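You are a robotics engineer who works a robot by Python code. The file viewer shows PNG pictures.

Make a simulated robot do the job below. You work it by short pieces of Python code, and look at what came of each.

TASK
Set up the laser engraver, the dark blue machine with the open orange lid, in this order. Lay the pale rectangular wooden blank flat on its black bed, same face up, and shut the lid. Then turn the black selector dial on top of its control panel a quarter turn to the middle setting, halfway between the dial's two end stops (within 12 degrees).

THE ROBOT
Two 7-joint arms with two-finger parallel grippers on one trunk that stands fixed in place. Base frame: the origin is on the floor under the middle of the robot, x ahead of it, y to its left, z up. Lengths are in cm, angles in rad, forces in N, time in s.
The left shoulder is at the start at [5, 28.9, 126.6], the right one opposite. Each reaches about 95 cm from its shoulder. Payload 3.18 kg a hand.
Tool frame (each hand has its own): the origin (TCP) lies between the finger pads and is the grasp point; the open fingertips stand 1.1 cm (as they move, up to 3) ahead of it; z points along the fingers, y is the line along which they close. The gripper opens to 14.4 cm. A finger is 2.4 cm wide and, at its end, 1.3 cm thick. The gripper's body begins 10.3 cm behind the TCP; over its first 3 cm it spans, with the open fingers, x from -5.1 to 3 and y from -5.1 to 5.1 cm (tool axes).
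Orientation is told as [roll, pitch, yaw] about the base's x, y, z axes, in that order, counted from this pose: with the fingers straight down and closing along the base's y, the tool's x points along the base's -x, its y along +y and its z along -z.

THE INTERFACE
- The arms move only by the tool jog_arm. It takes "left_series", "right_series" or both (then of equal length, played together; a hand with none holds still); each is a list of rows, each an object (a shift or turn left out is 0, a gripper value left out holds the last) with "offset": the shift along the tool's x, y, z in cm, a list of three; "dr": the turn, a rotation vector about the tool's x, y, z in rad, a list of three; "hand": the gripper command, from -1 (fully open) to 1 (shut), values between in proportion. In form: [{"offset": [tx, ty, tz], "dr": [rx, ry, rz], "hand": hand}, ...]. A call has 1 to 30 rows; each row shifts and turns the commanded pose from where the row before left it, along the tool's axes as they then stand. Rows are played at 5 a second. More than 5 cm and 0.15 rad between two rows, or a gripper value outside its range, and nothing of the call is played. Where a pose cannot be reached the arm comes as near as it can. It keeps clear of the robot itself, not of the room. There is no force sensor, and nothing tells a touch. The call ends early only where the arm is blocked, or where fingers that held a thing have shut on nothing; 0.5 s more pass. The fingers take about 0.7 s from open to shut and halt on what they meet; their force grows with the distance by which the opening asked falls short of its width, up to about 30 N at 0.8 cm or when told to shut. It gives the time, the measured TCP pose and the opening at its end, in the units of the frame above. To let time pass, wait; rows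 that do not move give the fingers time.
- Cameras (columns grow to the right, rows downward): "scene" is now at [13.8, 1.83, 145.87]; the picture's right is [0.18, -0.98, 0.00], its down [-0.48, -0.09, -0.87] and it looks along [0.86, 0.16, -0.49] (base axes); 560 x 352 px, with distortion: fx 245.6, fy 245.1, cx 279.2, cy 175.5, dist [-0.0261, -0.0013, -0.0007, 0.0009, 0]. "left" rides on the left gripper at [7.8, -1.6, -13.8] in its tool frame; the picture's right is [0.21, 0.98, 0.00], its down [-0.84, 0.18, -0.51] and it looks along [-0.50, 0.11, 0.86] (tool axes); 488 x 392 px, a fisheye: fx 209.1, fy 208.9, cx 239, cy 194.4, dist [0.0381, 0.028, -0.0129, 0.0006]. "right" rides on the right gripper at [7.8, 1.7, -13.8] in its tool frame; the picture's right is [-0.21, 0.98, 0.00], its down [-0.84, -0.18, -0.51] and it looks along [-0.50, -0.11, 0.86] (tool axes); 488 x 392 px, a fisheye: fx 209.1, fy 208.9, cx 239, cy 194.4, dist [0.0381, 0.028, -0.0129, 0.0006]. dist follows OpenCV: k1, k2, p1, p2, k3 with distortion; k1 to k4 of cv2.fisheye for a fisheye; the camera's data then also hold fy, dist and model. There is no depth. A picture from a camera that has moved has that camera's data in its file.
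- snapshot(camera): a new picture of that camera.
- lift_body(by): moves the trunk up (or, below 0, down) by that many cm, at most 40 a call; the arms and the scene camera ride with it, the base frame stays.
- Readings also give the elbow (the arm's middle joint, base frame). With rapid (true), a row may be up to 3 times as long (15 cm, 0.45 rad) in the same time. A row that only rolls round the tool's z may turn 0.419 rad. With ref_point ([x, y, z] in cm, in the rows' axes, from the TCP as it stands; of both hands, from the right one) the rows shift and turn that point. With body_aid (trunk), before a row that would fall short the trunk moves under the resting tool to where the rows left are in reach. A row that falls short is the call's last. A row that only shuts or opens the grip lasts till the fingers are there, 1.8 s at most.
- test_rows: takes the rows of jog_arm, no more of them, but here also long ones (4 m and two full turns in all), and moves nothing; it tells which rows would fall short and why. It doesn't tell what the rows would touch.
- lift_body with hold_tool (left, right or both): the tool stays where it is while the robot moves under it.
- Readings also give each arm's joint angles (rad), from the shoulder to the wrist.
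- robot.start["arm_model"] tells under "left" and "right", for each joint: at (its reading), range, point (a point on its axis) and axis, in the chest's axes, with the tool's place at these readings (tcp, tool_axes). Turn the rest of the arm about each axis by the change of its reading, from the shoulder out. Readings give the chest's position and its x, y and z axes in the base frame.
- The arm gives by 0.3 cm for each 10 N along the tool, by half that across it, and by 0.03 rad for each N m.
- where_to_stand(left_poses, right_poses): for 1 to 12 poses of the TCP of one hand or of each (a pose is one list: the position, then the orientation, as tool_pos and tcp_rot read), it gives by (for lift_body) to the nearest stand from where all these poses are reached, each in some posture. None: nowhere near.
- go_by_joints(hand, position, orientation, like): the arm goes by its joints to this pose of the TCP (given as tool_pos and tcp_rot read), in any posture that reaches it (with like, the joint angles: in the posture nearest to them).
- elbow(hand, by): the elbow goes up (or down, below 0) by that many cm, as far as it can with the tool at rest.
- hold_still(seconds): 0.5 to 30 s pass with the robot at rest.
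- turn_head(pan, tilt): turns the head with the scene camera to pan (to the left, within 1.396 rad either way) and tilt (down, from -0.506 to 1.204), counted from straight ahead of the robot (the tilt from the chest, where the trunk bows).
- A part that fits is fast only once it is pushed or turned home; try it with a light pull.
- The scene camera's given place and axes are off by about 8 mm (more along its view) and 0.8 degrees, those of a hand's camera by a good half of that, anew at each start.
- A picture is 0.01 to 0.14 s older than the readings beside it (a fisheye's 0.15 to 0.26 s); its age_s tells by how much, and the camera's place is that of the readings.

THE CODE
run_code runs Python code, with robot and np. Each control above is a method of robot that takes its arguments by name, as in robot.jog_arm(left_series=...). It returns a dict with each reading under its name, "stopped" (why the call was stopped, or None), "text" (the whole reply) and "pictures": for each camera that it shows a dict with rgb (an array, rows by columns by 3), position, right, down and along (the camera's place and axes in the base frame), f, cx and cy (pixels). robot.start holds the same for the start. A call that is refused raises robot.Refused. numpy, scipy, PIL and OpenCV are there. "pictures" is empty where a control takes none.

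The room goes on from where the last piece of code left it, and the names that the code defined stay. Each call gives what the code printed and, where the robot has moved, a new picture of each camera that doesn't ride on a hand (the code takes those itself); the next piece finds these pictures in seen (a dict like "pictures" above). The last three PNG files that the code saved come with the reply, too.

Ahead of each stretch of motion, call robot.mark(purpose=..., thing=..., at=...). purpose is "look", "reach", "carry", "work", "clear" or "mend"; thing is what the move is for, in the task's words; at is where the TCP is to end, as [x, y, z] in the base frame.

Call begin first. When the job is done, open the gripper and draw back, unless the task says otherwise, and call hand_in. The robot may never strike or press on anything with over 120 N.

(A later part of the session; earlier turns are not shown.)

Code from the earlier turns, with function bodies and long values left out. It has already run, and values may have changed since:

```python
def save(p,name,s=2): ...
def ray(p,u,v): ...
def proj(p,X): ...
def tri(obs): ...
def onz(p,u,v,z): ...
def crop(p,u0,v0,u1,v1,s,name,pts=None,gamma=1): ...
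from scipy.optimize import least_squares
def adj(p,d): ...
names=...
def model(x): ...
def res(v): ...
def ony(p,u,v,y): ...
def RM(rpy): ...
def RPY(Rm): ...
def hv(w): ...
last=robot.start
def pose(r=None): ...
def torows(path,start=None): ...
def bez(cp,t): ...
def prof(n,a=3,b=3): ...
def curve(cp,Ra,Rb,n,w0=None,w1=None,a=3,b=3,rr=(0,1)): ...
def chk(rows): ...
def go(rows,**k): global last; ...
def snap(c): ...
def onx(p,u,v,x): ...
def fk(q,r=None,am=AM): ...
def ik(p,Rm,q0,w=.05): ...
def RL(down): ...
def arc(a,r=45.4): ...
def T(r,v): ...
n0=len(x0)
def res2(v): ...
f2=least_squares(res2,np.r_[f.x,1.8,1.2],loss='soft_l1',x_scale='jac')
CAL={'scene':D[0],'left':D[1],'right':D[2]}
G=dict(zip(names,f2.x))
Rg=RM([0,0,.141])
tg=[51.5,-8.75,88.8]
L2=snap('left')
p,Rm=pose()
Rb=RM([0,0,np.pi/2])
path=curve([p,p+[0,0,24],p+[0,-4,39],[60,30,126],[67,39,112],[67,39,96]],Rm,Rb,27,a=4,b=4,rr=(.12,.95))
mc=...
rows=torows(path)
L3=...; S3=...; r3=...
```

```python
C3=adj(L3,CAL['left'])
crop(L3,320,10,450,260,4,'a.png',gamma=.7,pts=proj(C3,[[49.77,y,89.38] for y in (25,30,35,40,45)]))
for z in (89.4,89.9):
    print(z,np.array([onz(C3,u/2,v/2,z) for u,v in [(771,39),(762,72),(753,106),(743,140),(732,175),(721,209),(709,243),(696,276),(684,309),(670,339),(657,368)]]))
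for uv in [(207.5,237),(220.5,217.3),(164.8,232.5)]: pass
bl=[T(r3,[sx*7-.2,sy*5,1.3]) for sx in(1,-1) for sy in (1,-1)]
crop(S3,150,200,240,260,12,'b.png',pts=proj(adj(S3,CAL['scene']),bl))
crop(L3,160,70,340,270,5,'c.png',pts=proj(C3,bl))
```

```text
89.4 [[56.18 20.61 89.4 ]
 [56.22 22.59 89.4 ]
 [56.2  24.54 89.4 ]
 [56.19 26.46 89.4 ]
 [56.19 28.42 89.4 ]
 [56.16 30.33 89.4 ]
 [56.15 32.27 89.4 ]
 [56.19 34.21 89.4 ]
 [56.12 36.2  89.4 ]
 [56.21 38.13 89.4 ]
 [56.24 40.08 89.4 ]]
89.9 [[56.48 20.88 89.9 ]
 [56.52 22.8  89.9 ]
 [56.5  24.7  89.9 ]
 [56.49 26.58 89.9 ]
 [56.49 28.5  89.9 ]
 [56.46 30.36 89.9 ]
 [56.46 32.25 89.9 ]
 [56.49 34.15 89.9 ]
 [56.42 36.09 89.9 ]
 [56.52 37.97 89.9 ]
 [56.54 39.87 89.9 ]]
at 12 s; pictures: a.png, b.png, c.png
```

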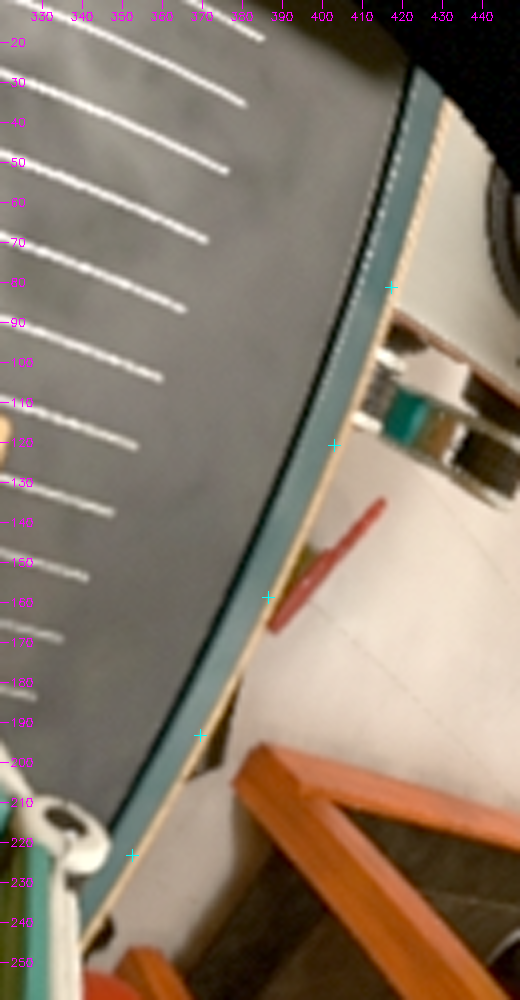

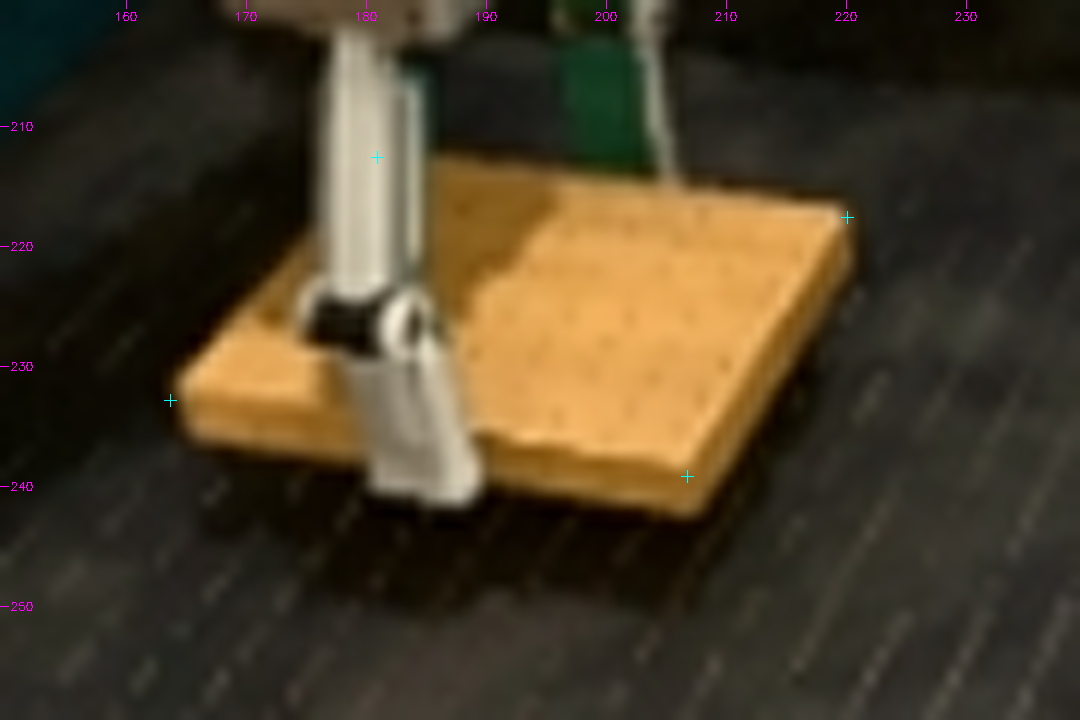

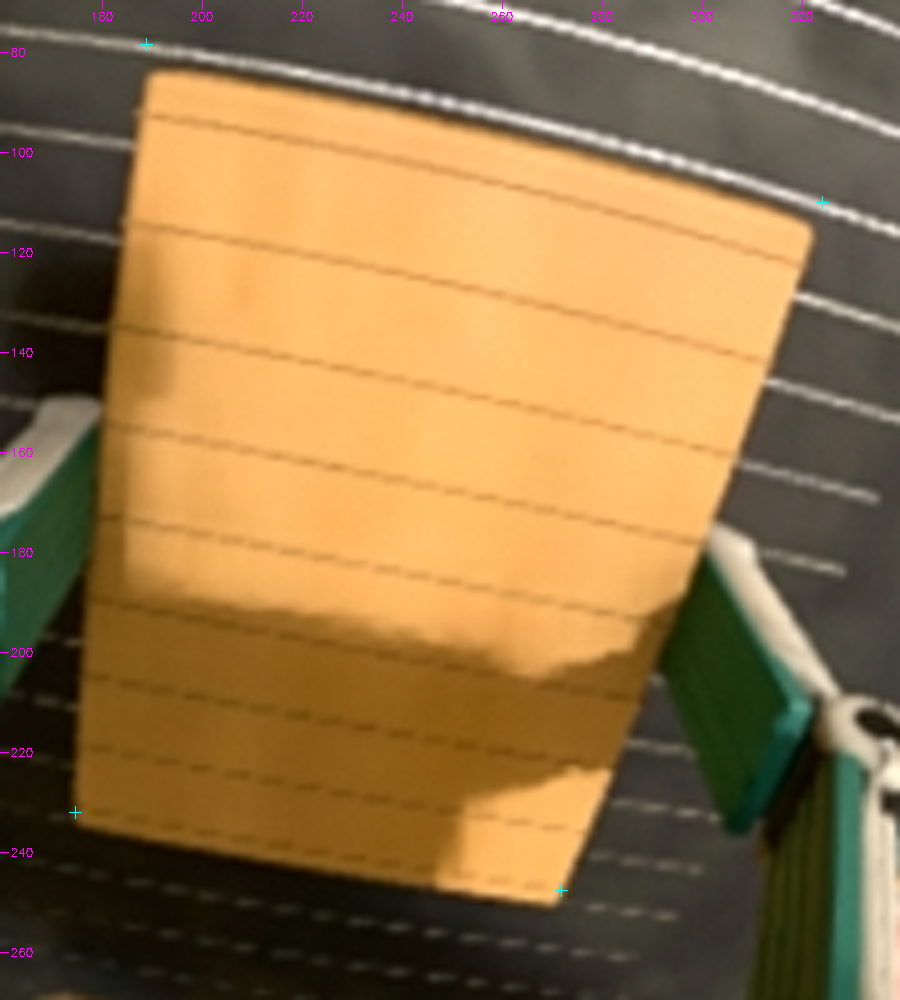

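```python
p,Rm=pose();tg=[67.5,38.9,91.95]
robot.mark(purpose='carry',thing='wooden blank',at=tg)
go(torows(curve([p,tg],Rm,Rb,5,a=1,b=3)));r4=last
L4=snap('left');save(L4,'left.png',2);crop(snap('scene'),150,200,240,270,10,'b.png')
```

```text
clock: 13.3
left_tool_pos: [67.57, 39.11, 91.72]
left_tcp_rot: [-0.001, 0.003, 1.57]
left_width: 10.01
left_joint angles: [1.506, 0.642, -1.763, 1.019, -1.969, 1.607, -1.677]
left_elbow: [35.96, 48.56, 124.38]
right_tool_pos: [33.95, -28.79, 131.13]
right_tcp_rot: [0.0, 0.0, 0.0]
right_width: 14.35
right_joint angles: [-0.223, 2.288, 0.888, 2.065, -1.363, 2.019, -2.871]
right_elbow: [12.67, -54.86, 151.09]
left joints allow a turn about the tool's z of: [1.222, -4.887]
trunk travel left (down, up): [-34.5, 2.4]
chest position: [2.94, 0.03, 126.67]
chest axes: [[1.0, 0.0, 0.0005], [0.0, 1.0, 0.0], [-0.0005, 0.0, 1.0]]
head pan, tilt: [0.185, 0.51]
at 13 s; pictures: scene, left.png, b.png
```

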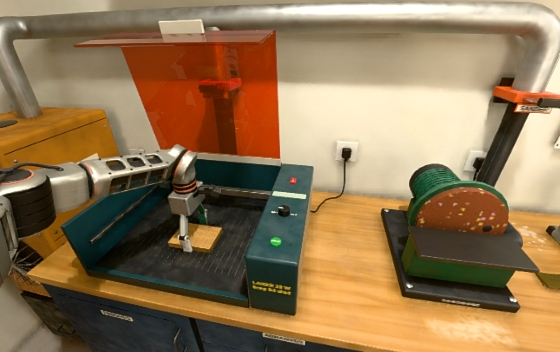

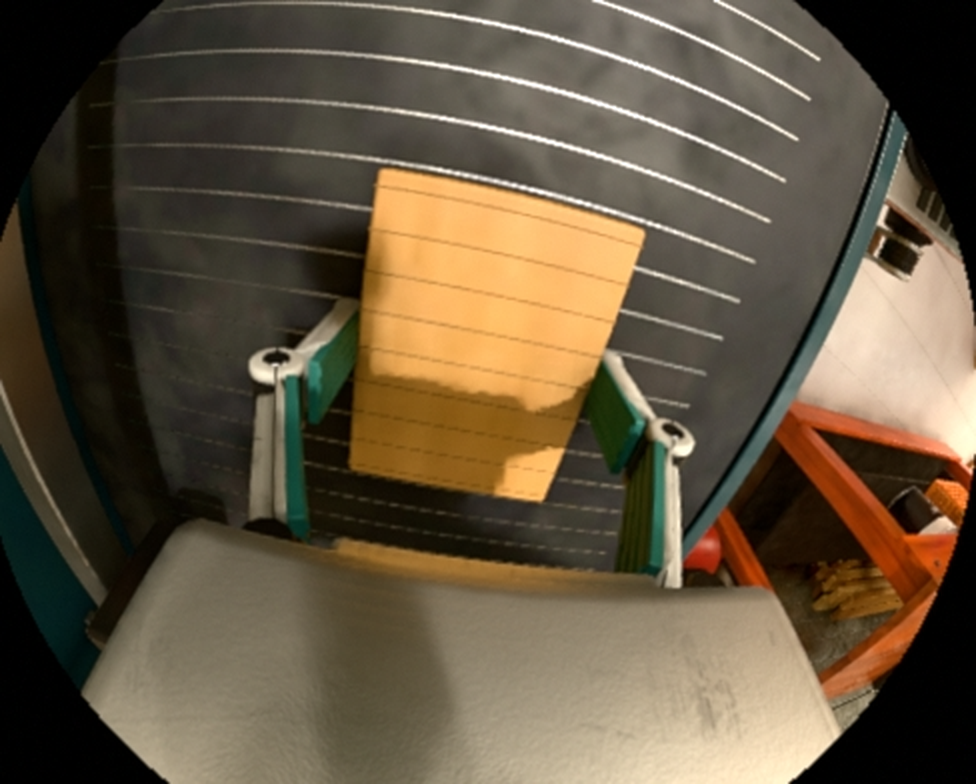

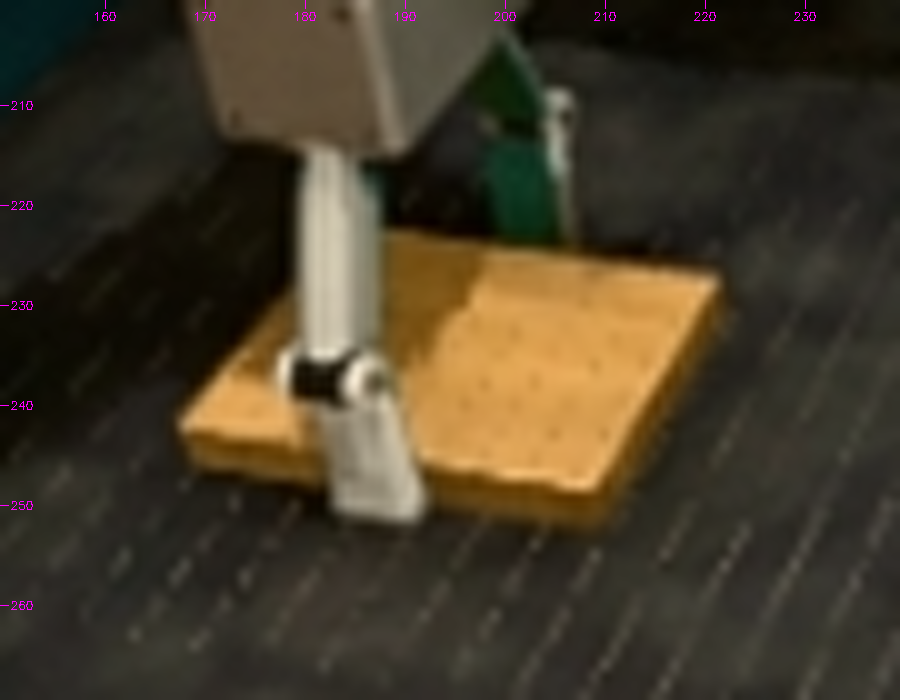

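```python
C4=adj(L4,CAL['left'])
a3=[(762,72),(753,106),(743,140),(732,175),(721,209),(709,243),(696,276),(684,309),(670,339),(657,368)]
a4=[(820,59),(810,99),(798,139),(785,181),(770,221),(754,262),(739,301),(722,339),(706,374),(689,406)]
for a,b in zip(a3,a4): print(*tri([(C3,a[0]/2,a[1]/2),(C4,b[0]/2,b[1]/2)]))
for z in (88.4,88.8,89.2): print(z,onz(C4,410,29.5,z)-onz(C4,344.5,203,z),onz(C3,381,36,z)-onz(C3,328.5,184,z))
Sc=adj(S3,CAL['scene'])
yR=G['yr']+G['wp']+.2; yL=G['yr']+G['W']
print(yR,yL,'lid right top',ony(Sc,275,29.5,yR),'flap right',ony(Sc,258.7,43,yR),'flap left',ony(Sc,73,45,yL),'left top',ony(Sc,117,32.5,yL))
print('handle',ony(Sc,182.5,33,(yR+yL)/2),ony(Sc,180.5,19.5,(yR+yL)/2))
crop(S3,60,0,300,70,6,'a.png');crop(S3,145,10,225,50,14,'b.png')
```

```text
[55.89 22.34 88.84] [0.01, 0.01]
[55.79 24.31 88.73] [0.0, 0.0]
[55.68 26.24 88.55] [0.0, 0.0]
[55.71 28.31 88.61] [0.01, 0.01]
[55.4  30.26 88.15] [0.01, 0.01]
[55.3  32.35 87.99] [0.04, 0.04]
[55.71 34.34 88.61] [0.03, 0.03]
[55.41 36.5  88.22] [0.04, 0.04]
[55.94 38.3  88.94] [0.03, 0.03]
[55.84 40.37 88.72] [0.02, 0.02]
88.4 [ -0.05 -18.47   0.  ] [ -0.03 -18.33   0.  ]
88.8 [ -0.05 -18.04   0.  ] [ -0.03 -17.99   0.  ]
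89.2 [ -0.05 -17.61   0.  ] [ -0.03 -17.66   0.  ]
16.010110014526248 65.03710097241624 lid right top [ 86.21  16.01 148.13] flap right [ 69.41  16.01 145.2 ] flap left [ 71.68  65.04 145.44] left top [ 87.82  65.04 148.37]
handle [ 82.94  40.52 147.61] [ 83.01  40.52 150.72]
at 13 s; pictures: a.png, b.png
```

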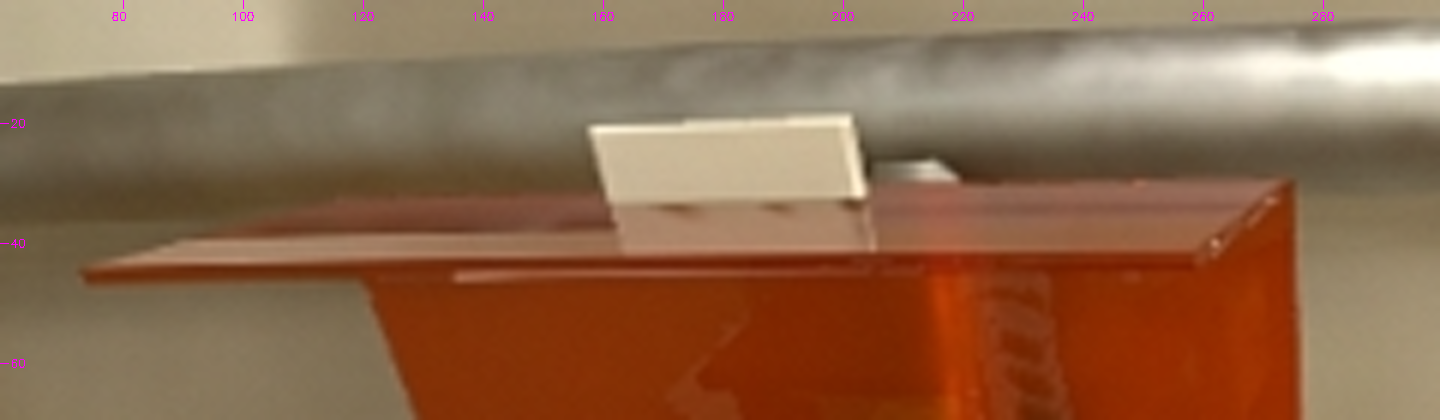

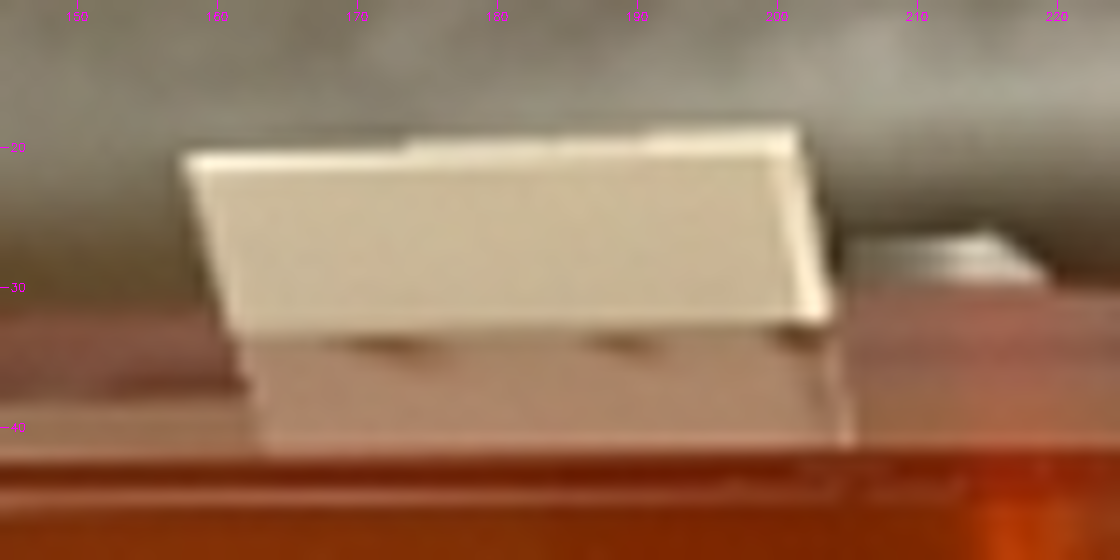

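```python
HP=[([0,0,-25],5.5),([0,0,-19],4.5),([8.5,-1.6,-15],3)]+[([a,b,c],.5) for a in(-5.1,3) for b in(-5.1,5.1) for c in(-10.3,-17)]+[([0,s*8.8,-4.7],1.7) for s in(1,-1)]+[([0,s*7.8,0],1.6) for s in(1,-1)]
def segd(P2,a,b):
    a,b=np.array(a),np.array(b);t=np.clip((P2-a)@(b-a)/((b-a)@(b-a)),0,1);return np.linalg.norm(P2-a-t*(b-a))
def flapclear(q,Rq): return min(segd((q+Rq@v)[[0,2]],[69.5,145.1],[87,148.3])-r for v,r in HP)
p,Rm=pose()
pre=np.array([74,40.5,151.5])
cp=[p,p+[0,0,16],[52,40,118],[52,40.5,146],[60,40.5,153.5],pre]
path=[(p-[0,0,.1],Rm,13)]+[(q,Rq,14.4) for q,Rq,_ in curve(cp,Rm,RL(20),24,a=2,b=3,rr=(.04,.85))]
print([round(flapclear(q,Rq),1) for q,Rq,_ in path])
rows=torows(path);chk(rows)
H=np.array([93.4,40.5,105.5])
ext=[([83.6,40.5,149.6],RL(20),None)]
for a,pp in [(55,28),(30,52),(12,64),(-4,70)]: ext.append((arc(a,45.3),RL(pp),None))
chk(torows(path+ext))
```

```text
[np.float64(23.0), np.float64(21.8), np.float64(19.6), np.float64(16.8), np.float64(14.6), np.float64(13.4), np.float64(13.0), np.float64(13.6), np.float64(14.1), np.float64(12.9), np.float64(12.5), np.float64(12.8), np.float64(13.8), np.float64(13.0), np.float64(11.7), np.float64(10.0), np.float64(8.7), np.float64(7.8), np.float64(7.0), np.float64(6.3), np.float64(5.4), np.float64(5.0), np.float64(4.6), np.float64(4.1), np.float64(3.9)]
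25 rows, max 3.38 0.109
every row is in reach
30 rows, max 19.61 0.419
every row is in reach
at 13 s; pictures: scene
```

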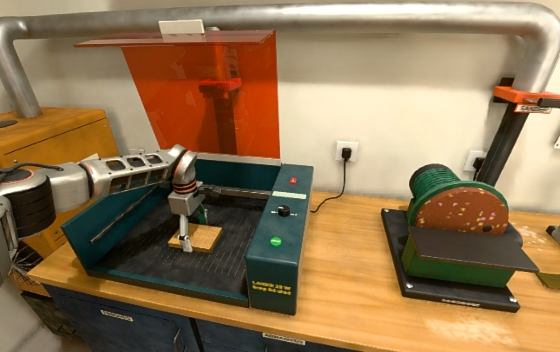

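```python
robot.mark(purpose='clear',thing='wooden blank',at=[float(a) for a in p])
last=robot.jog_arm(left_series=[{'hand':hv(13)}]);print(last['left_width'],last['stopped'])
p,Rm=pose()
cp=[p,p+[0,0,16],[55,40,118],[55,40.5,144],[62,40.5,153.5],pre]
path=[(q,Rq,14.4) for q,Rq,_ in curve(cp,Rm,RL(20),22,a=2,b=3,rr=(.04,.85))]
mc=min(flapclear(q,Rq) for q,Rq,_ in path);rows=torows(path);print(mc)
if mc>3 and 'every row' in robot.test_rows(left_series=rows)['text']:
    robot.mark(purpose='reach',thing='orange lid (its handle)',at=[83.6,40.5,149.6])
    go(rows);r5=last
    L5=snap('left');S5=snap('scene');save(L5,'left.png',2);save(S5,'scene.png',3)
```

```text
13.06 None
3.8861770807855396
clock: 19.0
left_tool_pos: [74.22, 40.52, 151.42]
left_tcp_rot: [-0.003, 1.212, 3.133]
left_width: 14.38
left_joint angles: [1.967, 0.836, -1.189, 1.386, -2.468, 1.459, 0.103]
left_elbow: [28.97, 53.96, 137.85]
right_tool_pos: [33.96, -28.81, 131.13]
right_tcp_rot: [0.0, 0.0, 0.0]
right_width: 14.35
right_joint angles: [-0.223, 2.29, 0.888, 2.063, -1.363, 2.019, -2.871]
right_elbow: [12.67, -54.86, 151.09]
left joints allow a turn about the tool's z of: [3.316, -3.142]
trunk travel left (down, up): [-34.5, 2.4]
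chest position: [2.94, 0.02, 126.63]
chest axes: [[1.0, 0.0, 0.0005], [0.0, 1.0, 0.0001], [-0.0005, -0.0001, 1.0]]
head pan, tilt: [0.185, 0.51]
at 19 s; pictures: scene, left.png, scene.png
```

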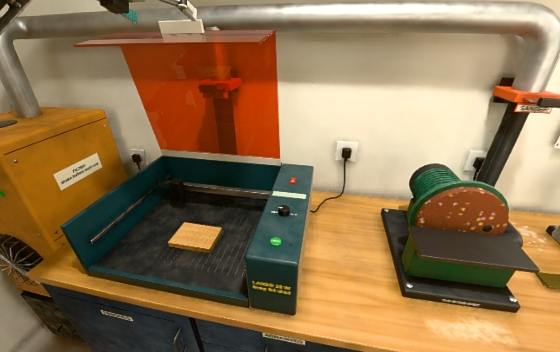

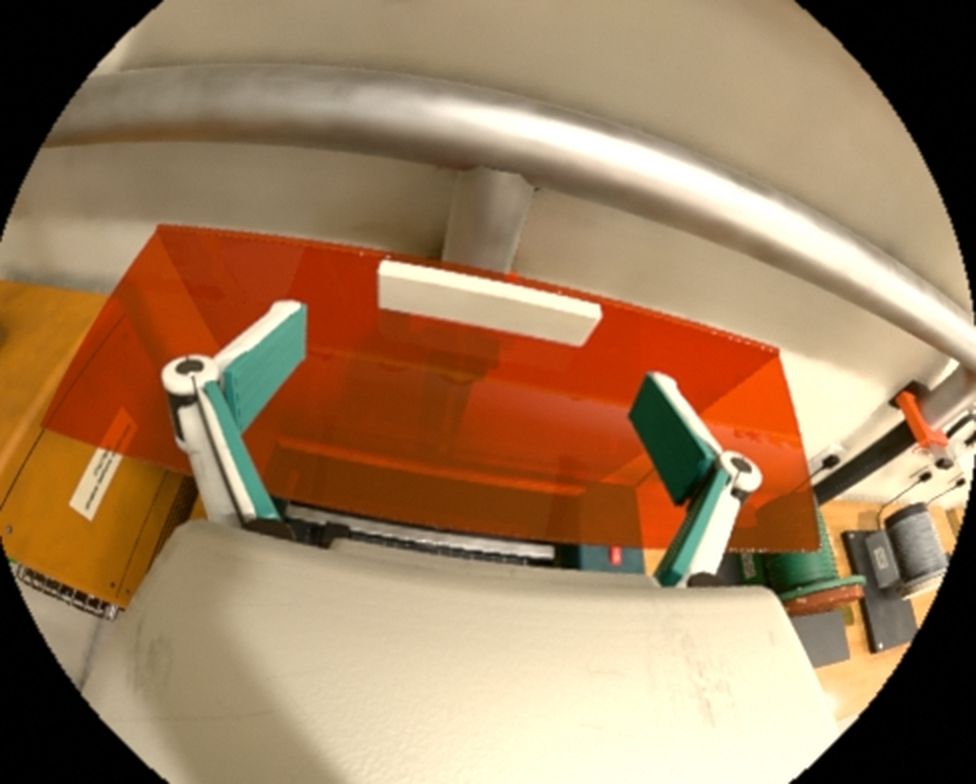

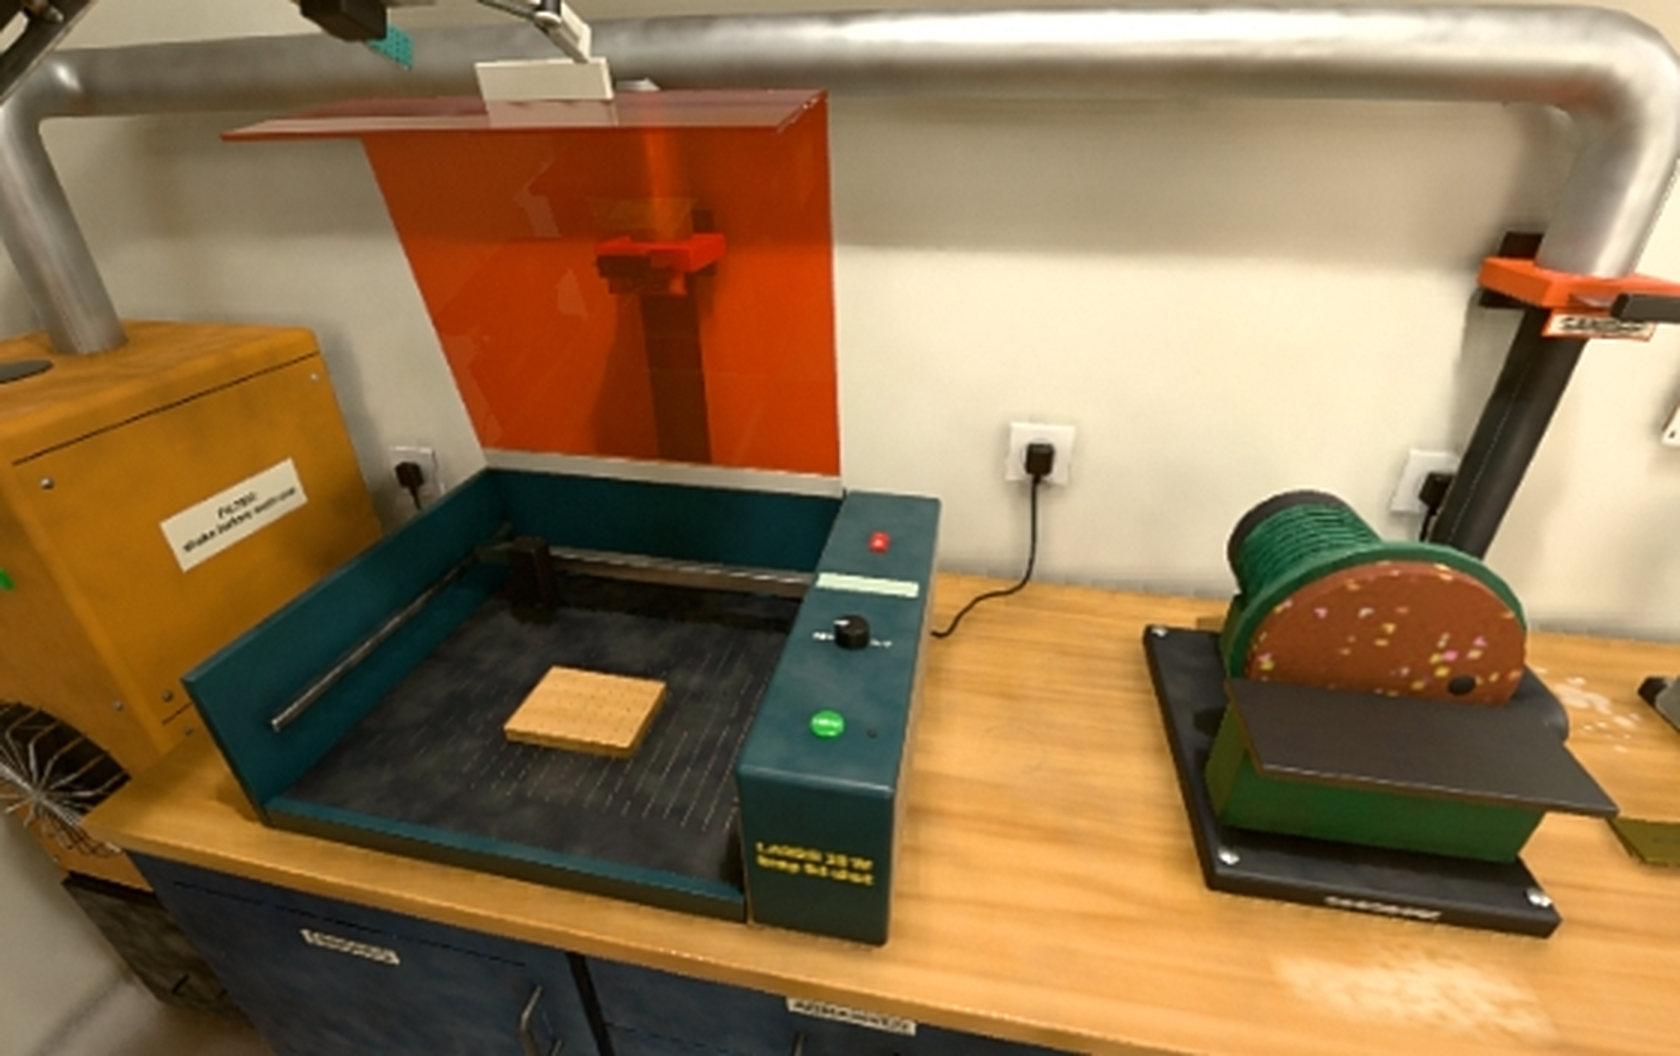

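```python
crop(L5,175,115,315,190,9,'a.png');crop(L5,100,200,350,300,5,'b.png',gamma=.7);crop(S5,150,135,320,175,8,'c.png',gamma=1.2)
```

```text
at 19 s; pictures: a.png, b.png, c.png
```

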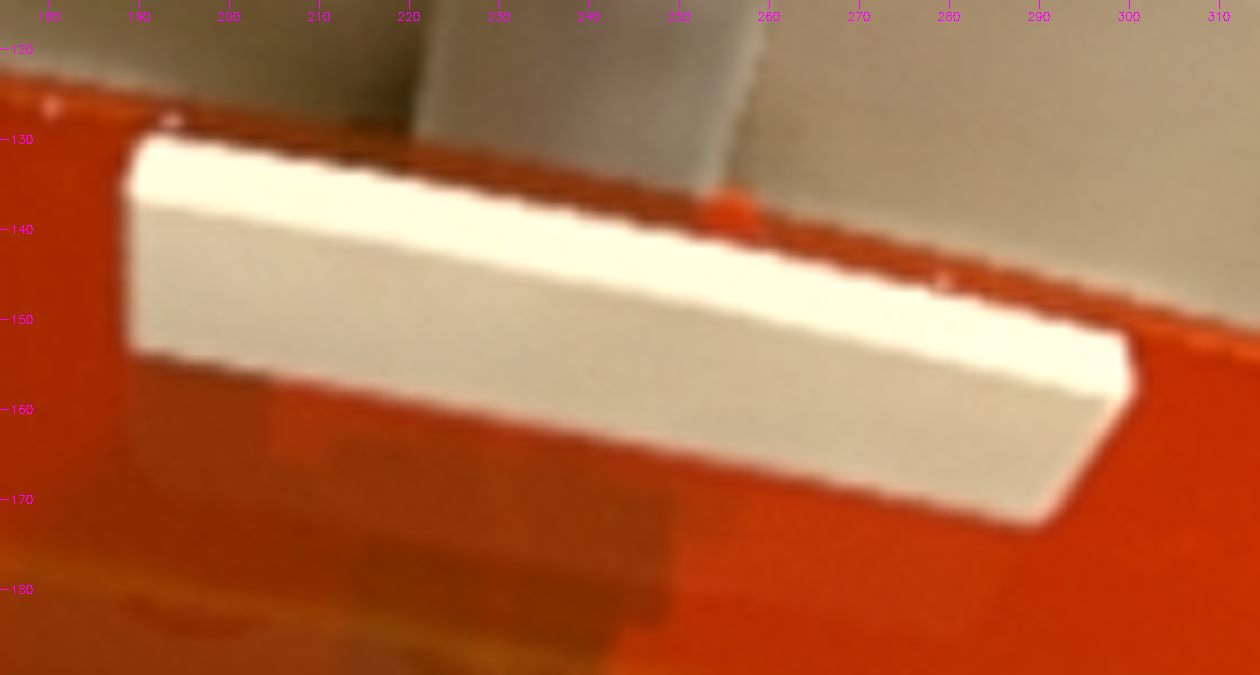

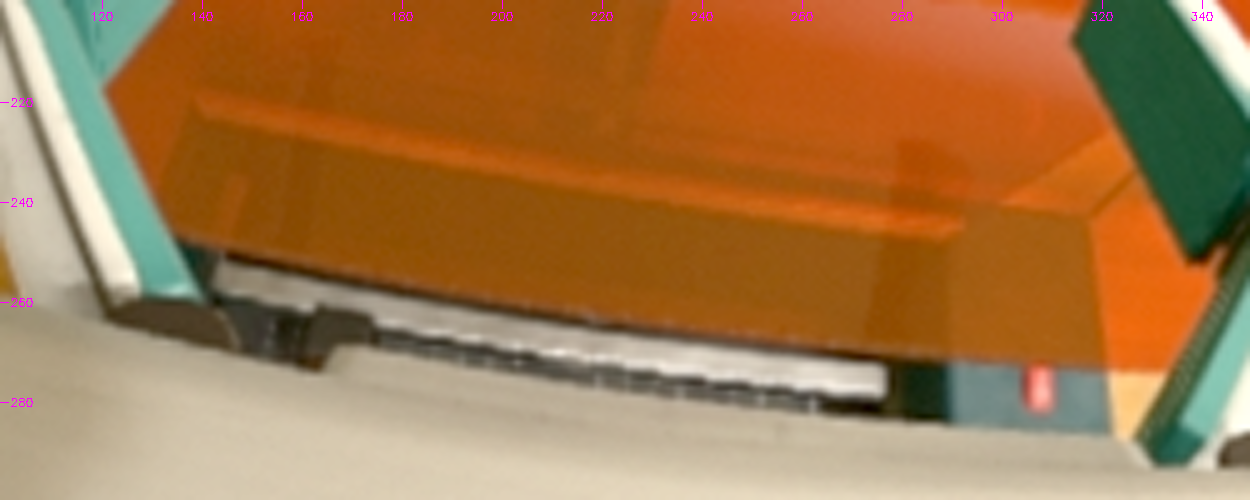

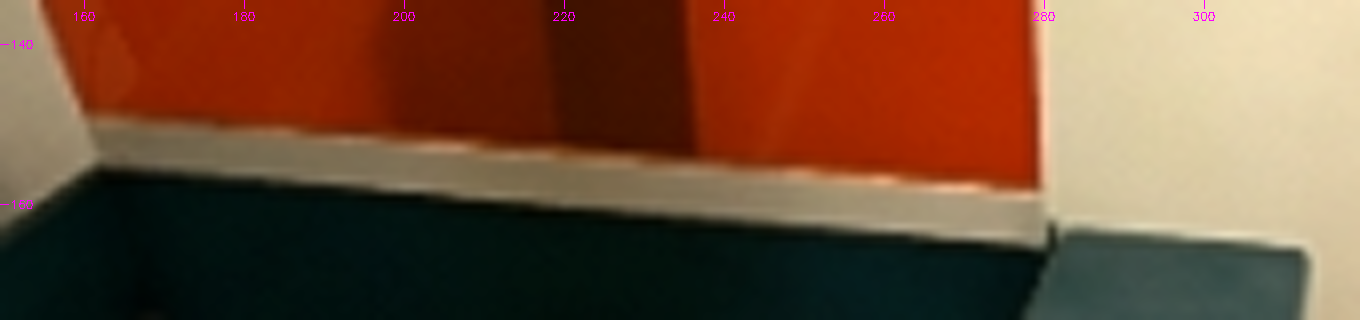

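```python
n2=len(f2.x)
ln=['cx','cz','a','yc','hw','fl','hd','hh','hhw','ht']
l0=[87,148.2,1.4,40.5,24,16,4,3,6,1.2]
def lidpts(v):
    cx,cz,a,yc,hw,fl,hd,hh,hhw,ht=v
    er=np.array([-np.cos(a),0,np.sin(a)]);ed=np.array([-np.sin(a),0,-np.cos(a)])
    F=lambda d,r,y:np.array([cx,yc+y,cz])+d*ed+r*er
    return [(F(0,0,-hw),(275.3,29.3),(389.8,175.3)),(F(0,0,hw),(116,32.5),(79,111.7)),(F(fl,0,-hw),(258.7,41.7),(409.7,274)),(F(fl,0,hw),(72.7,44.3),(20.5,212)),
      (F(hd,0,hhw),(161,33.4),(188.8,153.5)),(F(hd,0,-hhw),(202,32.5),(290.5,173.3)),(F(hd,hh,hhw),(157.4,21),(188.5,136)),(F(hd,hh,-hhw),(199.6,19.2),(300.8,159)),
      (F(hd-ht,hh,hhw),None,(190.8,129.3)),(F(hd-ht,hh,-hhw),(201.4,18.5),(299.5,151.8))]
def res3(v):
    r=list(res2(v[:n2]));d=v[n0:n0+18].reshape(3,6)
    A=adj(S5,d[0]);B=adj(adj(L5,d[1]),v[n2+10:n2+16]);r+=list(v[n2+10:n2+16]/np.array([.1,.1,.1,.003,.003,.003]))
    for X,a,b in lidpts(v[n2:n2+10]):
        if a: r+=list((proj(A,X)[0]-a)/.7)
        r+=list((proj(B,X)[0]-b)/.8)
    m=model(v[:n0])
    for j,uv in {10:(307.5,277),11:(317.3,242.5),13:(292.5,244.5),14:(137.5,219.5)}.items(): r+=list((proj(B,m[j][0])[0]-uv)/1.2)
    return np.array(r)
f3=least_squares(res3,np.r_[f2.x,l0,np.zeros(6)],loss='soft_l1',x_scale='jac')
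sd=np.sqrt(np.diag(np.linalg.inv(f3.jac.T@f3.jac)))
for n,a,b in zip(names,f3.x,sd): print(n,round(a,3),round(b,2),end='; ')
print()
for n,a,b in zip(ln,f3.x[n2:],sd[n2:]): print(n,round(a,3),round(b,2),end='; ')
D=f3.x[n0:n0+18].reshape(3,6);print('\n',D[:,:3],np.degrees(D[:,3:]));print(f3.fun[len(f2.fun):])
CAL={'scene':D[0],'left':D[1],'right':D[2]};G=dict(zip(names,f3.x));LD=dict(zip(ln,f3.x[n2:]))
a=LD['a'];Rz=np.array([[np.cos(a),np.sin(a)],[-np.sin(a),np.cos(a)]])
for cc in [(G['x0']-.5,G['zw']+.5),(G['x0'],G['zw']+.5),(G['x0']-.8,G['zw']+.8)]:
    h=np.linalg.solve(np.eye(2)-Rz,np.array([LD['cx'],LD['cz']])-Rz@cc);print(cc,h)
print([X for X,_,_ in lidpts(f3.x[n2:n2+10])])
```

```text
x0 49.817 0.15; yr 4.162 0.14; yaw 0.004 0.0; zt 86.402 0.36; zp 104.715 0.24; wp 11.618 0.17; dp 46.058 0.43; W 60.917 0.38; zb 89.266 0.34; zw 105.033 0.37; bx 51.504 0.11; by -8.756 0.07; byaw 0.144 0.0; bl 13.83 0.13; bw 9.9 0.11; bz 87.508 0.26; gx 4.941 0.19; gz 0.701 0.26; dx 16.231 0.45; dz 1.668 0.5; rx 33.084 0.45; rz 0.743 0.43; lx 42.427 0.41; lz 3.881 0.35; lw 47.811 0.41; dpx 24.158 0.25; dpw 5.052 0.11; tx 45.905 0.29; ty 83.747 0.57; inx 42.745 0.53; 
cx 85.208 0.21; cz 148.306 0.15; a 1.382 0.01; yc 39.918 0.11; hw 23.695 0.13; fl 15.473 0.16; hd 4.394 0.15; hh 2.94 0.09; hhw 5.967 0.05; ht 0.982 0.1; 
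 [[0.77 0.02 0.21]
 [0.02 0.54 0.02]
 [0.24 0.44 0.63]] [[ 0.05 -0.4  -0.06]
 [-0.22  0.05 -0.08]
 [-0.04  0.22  0.33]]
[ 0.34 -0.04  0.04 -0.23 -0.16 -0.27 -1.91 -1.21 -0.88 -0.86 -0.68 -0.48
 -0.32  0.45  0.23 -0.11  0.17 -0.13  0.03  0.7  -0.45 -0.09 -0.15  0.31
  0.34  0.23  0.71  0.26 -0.2   0.3  -0.33 -0.18  0.23 -0.14  0.31  0.29
 -0.26 -0.16  0.28 -0.12  0.15  0.44  0.66  0.16 -0.26  0.22  0.04  0.77
 -0.25  0.05  0.81 -0.27]
(np.float64(49.31709787599423), np.float64(105.53314958751741)) [ 93.11 105.23]
(np.float64(49.81709787599423), np.float64(105.53314958751741)) [ 93.36 105.53]
(np.float64(49.01709787599423), np.float64(105.83314958751741)) [ 92.78 105.2 ]
[array([ 85.21,  16.22, 148.31]), array([ 85.21,  63.61, 148.31]), array([ 70.01,  16.22, 145.41]), array([ 70.01,  63.61, 145.41]), array([ 80.89,  45.89, 147.48]), array([ 80.89,  33.95, 147.48]), array([ 80.34,  45.89, 150.37]), array([ 80.34,  33.95, 150.37]), array([ 81.31,  45.89, 150.55]), array([ 81.31,  33.95, 150.55])]
at 19 s; pictures: none, as the robot has not moved
```

```python
H=np.array([93.1,39.92,105.3]);piv=np.array([81.02,39.92,149.5])
tg=piv-.55*RL(20)[:,2]
p,Rm=pose()
robot.mark(purpose='reach',thing='orange lid (its handle)',at=[float(a) for a in tg])
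rows=torows(curve([p,tg],Rm,RL(20),5,a=1,b=3))+[{'hand':hv(10.8)}]
go(rows);r6=last
L6=snap('left');S6=snap('scene');save(L6,'left.png',2);crop(S6,135,0,225,50,12,'b.png')
```

```text
clock: 21.1
left_tool_pos: [80.42, 40.0, 149.71]
left_tcp_rot: [-0.012, 1.225, 3.138]
left_width: 12.03
left_joint angles: [1.913, 0.71, -1.185, 1.178, -2.478, 1.328, 0.087]
left_elbow: [32.54, 50.39, 137.52]
right_tool_pos: [33.95, -28.77, 131.14]
right_tcp_rot: [0.0, 0.0, 0.0]
right_width: 14.39
right_joint angles: [-0.223, 2.29, 0.888, 2.063, -1.363, 2.019, -2.871]
right_elbow: [12.71, -54.7, 151.29]
left joints allow a turn about the tool's z of: [3.316, -3.142]
trunk travel left (down, up): [-34.5, 2.4]
chest position: [2.93, 0.06, 126.63]
chest axes: [[1.0, 0.0, 0.0006], [0.0, 1.0, -0.0002], [-0.0006, 0.0002, 1.0]]
head pan, tilt: [0.185, 0.51]
at 21 s; pictures: scene, left.png, b.png
```

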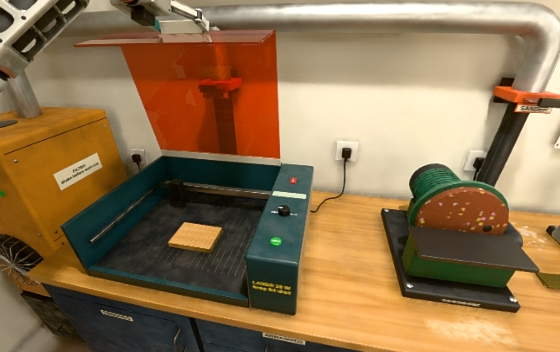

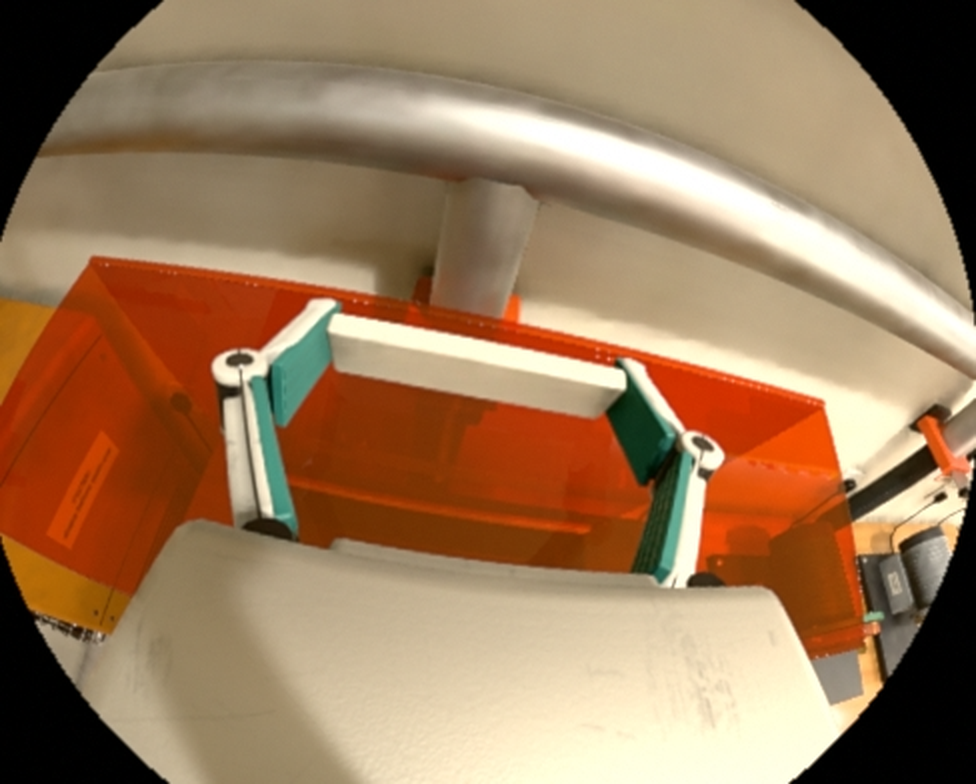

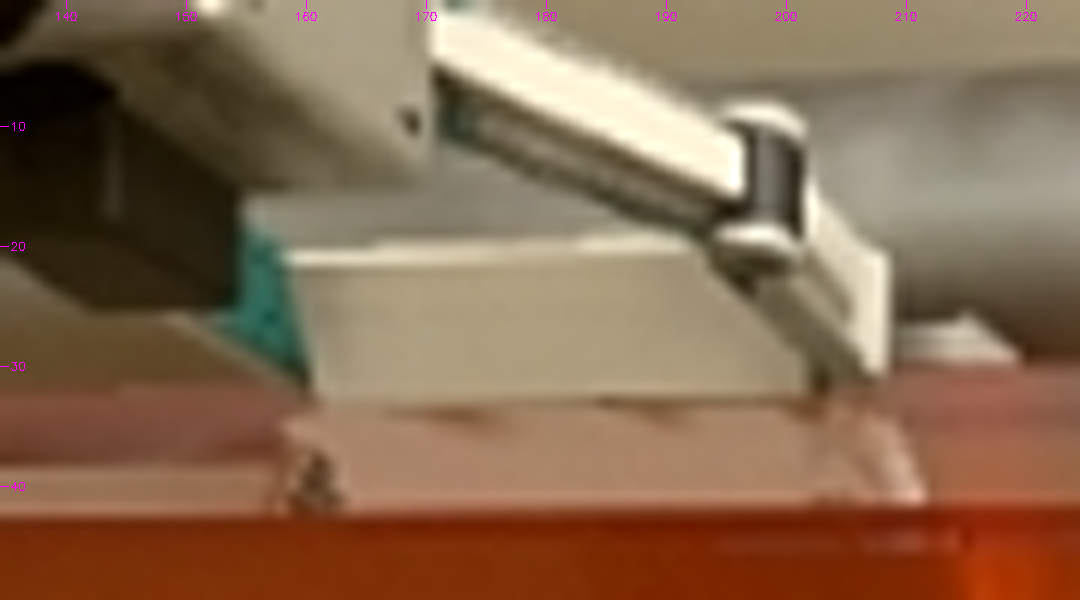

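```python
def intool(pic,r,u,v,y):
    o,d=ray(adj(pic,CAL['left']),u,v);p,Rm=pose(r);o=Rm.T@(o-p);d=Rm.T@d;return o+d*(y-o[1])/d[1]
for uv,y in [((328,331),-6),((336,371),-6),((333,313),-6),((626,389),6),((596,418),6),((625,371),6)]: print(intool(L6,r6,uv[0]/2,uv[1]/2,y))
from scipy.interpolate import PchipInterpolator
pit=PchipInterpolator([-3,12,25.5,39,52.5,66,80],[62,61,55,42,28,20,20])
p,Rm=pose();pv=p+.6*Rm[:,2]-H;rad=np.hypot(pv[0],pv[2]);a0=np.degrees(np.arctan2(pv[2],-pv[0]));print(rad,a0)
off=79.5-a0
def lidpose(A,rad,off,pz=.6):
    Rq=RL(float(pit(A)));return (arc(A-off,rad)-pz*Rq[:,2],Rq,None)
path=[lidpose(79.5-38*u,rad,off) for u in prof(14,3,2)]
rest=[lidpose(41.5-41.5*u,rad,off) for u in prof(15,2,4)]
t=robot.test_rows(left_series=torows(path+rest))['text'];print(t)
if 'every row' in t:
    robot.mark(purpose='work',thing='orange lid',at=[float(a) for a in rest[-1][0]])
    go(torows(path));r7=last;print('aim',path[-1][0],RPY(path[-1][1]))
    L7=snap('left');S7=snap('scene');save(L7,'left.png',2);save(S7,'scene.png',3)
```

```text
[ 0.16 -6.    0.23]
[-2.48 -6.    1.72]
[ 0.71 -6.    0.78]
[ 0.39  6.   -0.34]
[-2.13  6.    1.17]
[0.84 6.   0.36]
45.83681741137389 74.67351724486862
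every row is in reach
clock: 24.5
left_tool_pos: [56.1, 39.99, 132.66]
left_tcp_rot: [0.006, 0.887, -3.135]
left_width: 12.03
left_joint angles: [1.876, 1.26, -1.222, 2.114, -2.381, 1.785, 0.283]
left_elbow: [18.11, 62.74, 131.98]
right_tool_pos: [33.96, -28.96, 131.06]
right_tcp_rot: [0.0, 0.0, 0.0]
right_width: 14.38
right_joint angles: [-0.223, 2.29, 0.888, 2.065, -1.363, 2.019, -2.871]
right_elbow: [12.7, -54.76, 151.4]
left joints allow a turn about the tool's z of: [3.316, -3.142]
trunk travel left (down, up): [-34.5, 2.4]
chest position: [3.09, 0.07, 126.66]
chest axes: [[1.0, 0.0, -0.0008], [0.0, 1.0, -0.0005], [0.0008, 0.0005, 1.0]]
head pan, tilt: [0.185, 0.51]
aim [ 55.87  39.92 133.06] [0.   0.88 3.14]
at 25 s; pictures: scene, left.png, scene.png
```

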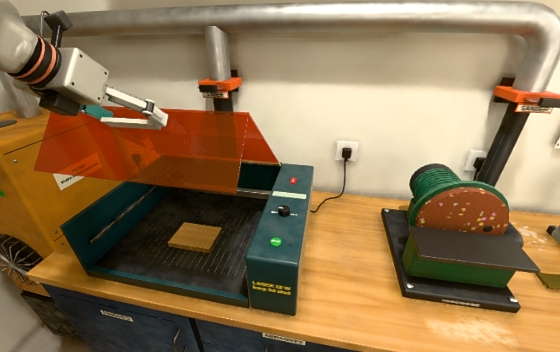

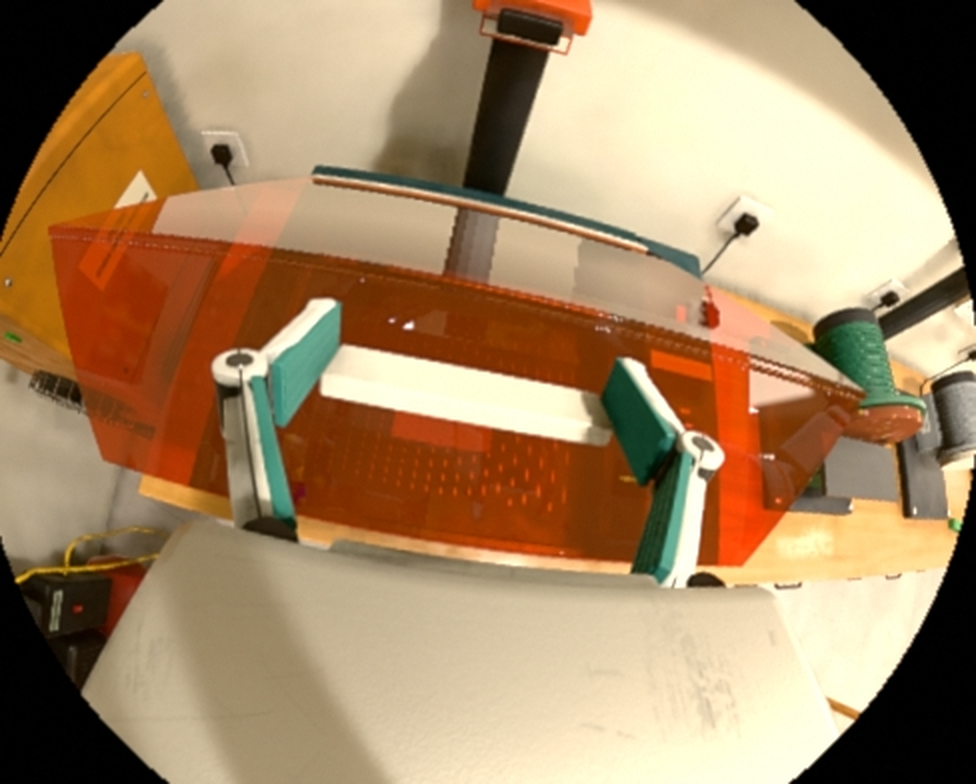

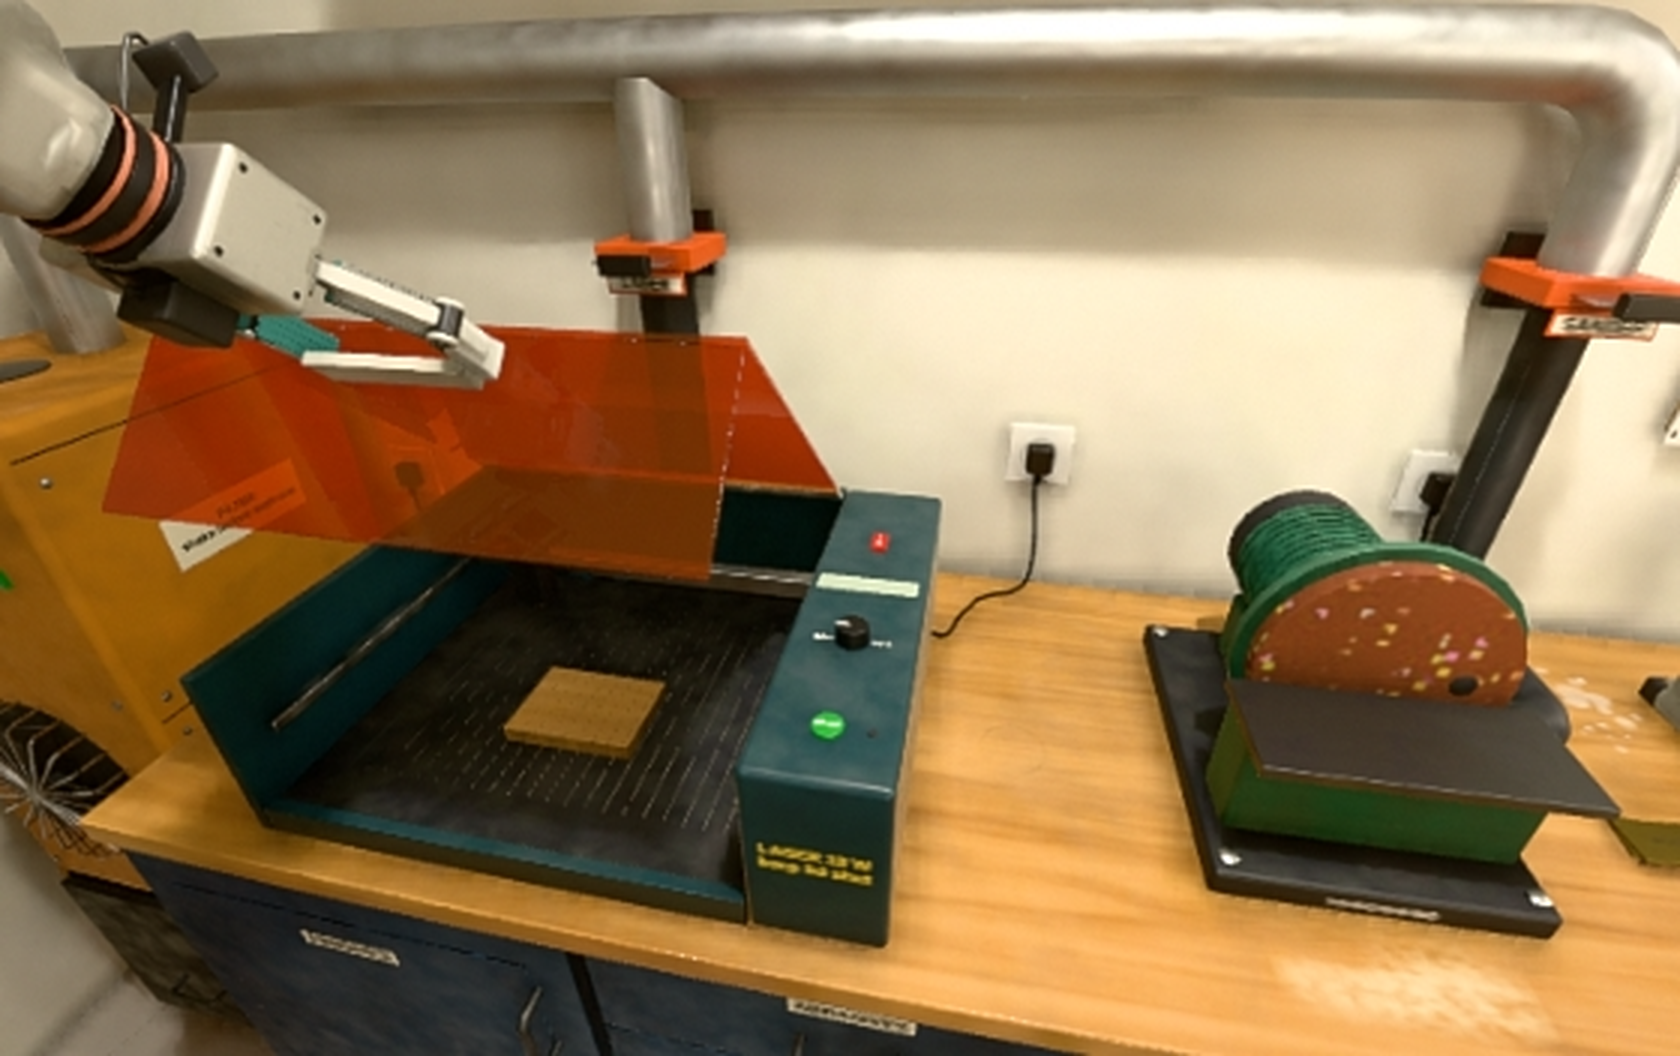

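```python
crop(L7,130,140,200,220,10,'a.png');crop(L7,270,170,345,250,10,'b.png');crop(S7,80,90,180,140,10,'c.png')
for uv,y in [((322,374),-6),((321,397),-6),((339,344),-6),((612,432),6),((605,445),6),((601,395),6)]: print(intool(L7,r7,uv[0]/2,uv[1]/2,y))
def fitlid(obs,init):
    def rr(v):
        l=f3.x[n2:n2+10].copy();l[:4]=v;P_=lidpts(l)
        return np.concatenate([proj(c,P_[j][0])[0]-uv for c,j,uv in obs])
    s=least_squares(rr,init,loss='soft_l1');return s.x,s.fun
A7=adj(S7,CAL['scene']);B7=adj(L7,CAL['left'])
v7,e=fitlid([(A7,0,(249,112)),(A7,2,(236.3,192.7)),(A7,3,(33.7,170)),(B7,0,(433,198)),(B7,1,(24,113)),(B7,3,(51,229.5)),(B7,9,(306,216)),(B7,7,(302.5,222.5)),(B7,6,(160.5,198))],[60,134,.7,39.9])
print(v7,np.degrees(v7[2]),e)
da=LD['a']-v7[2];Rz=np.array([[np.cos(da),np.sin(da)],[-np.sin(da),np.cos(da)]]);print('hinge',np.linalg.solve(np.eye(2)-Rz,np.array([LD['cx'],LD['cz']])-Rz@v7[:2]))
l=f3.x[n2:n2+10].copy();l[:4]=v7;p,Rm=pose();print([Rm.T@(X-p) for X,_,_ in lidpts(l)[4:]])
```

```text
[-1.41 -6.   -0.16]
[-2.46 -6.   -0.24]
[-1.17 -6.    2.18]
[-1.32  6.   -0.7 ]
[-2.07  6.   -0.63]
[-0.98  6.    1.69]
[ 59.31 133.14   0.68  39.88] 38.86395718429522 [-1.74  1.61 -0.75  0.39 -0.23  0.42 -0.81  0.46 -0.99  2.48  0.46 -1.06
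  2.11 -2.2   1.18  0.49 -0.25 -0.89]
hinge [ 92.9  105.47]
[array([-1.97, -5.86,  2.21]), array([-2.02,  6.07,  2.22]), array([-1.99, -5.86, -0.73]), array([-2.04,  6.07, -0.72]), array([-1.01, -5.86, -0.74]), array([-1.05,  6.08, -0.73])]
at 25 s; pictures: a.png, b.png, c.png
```

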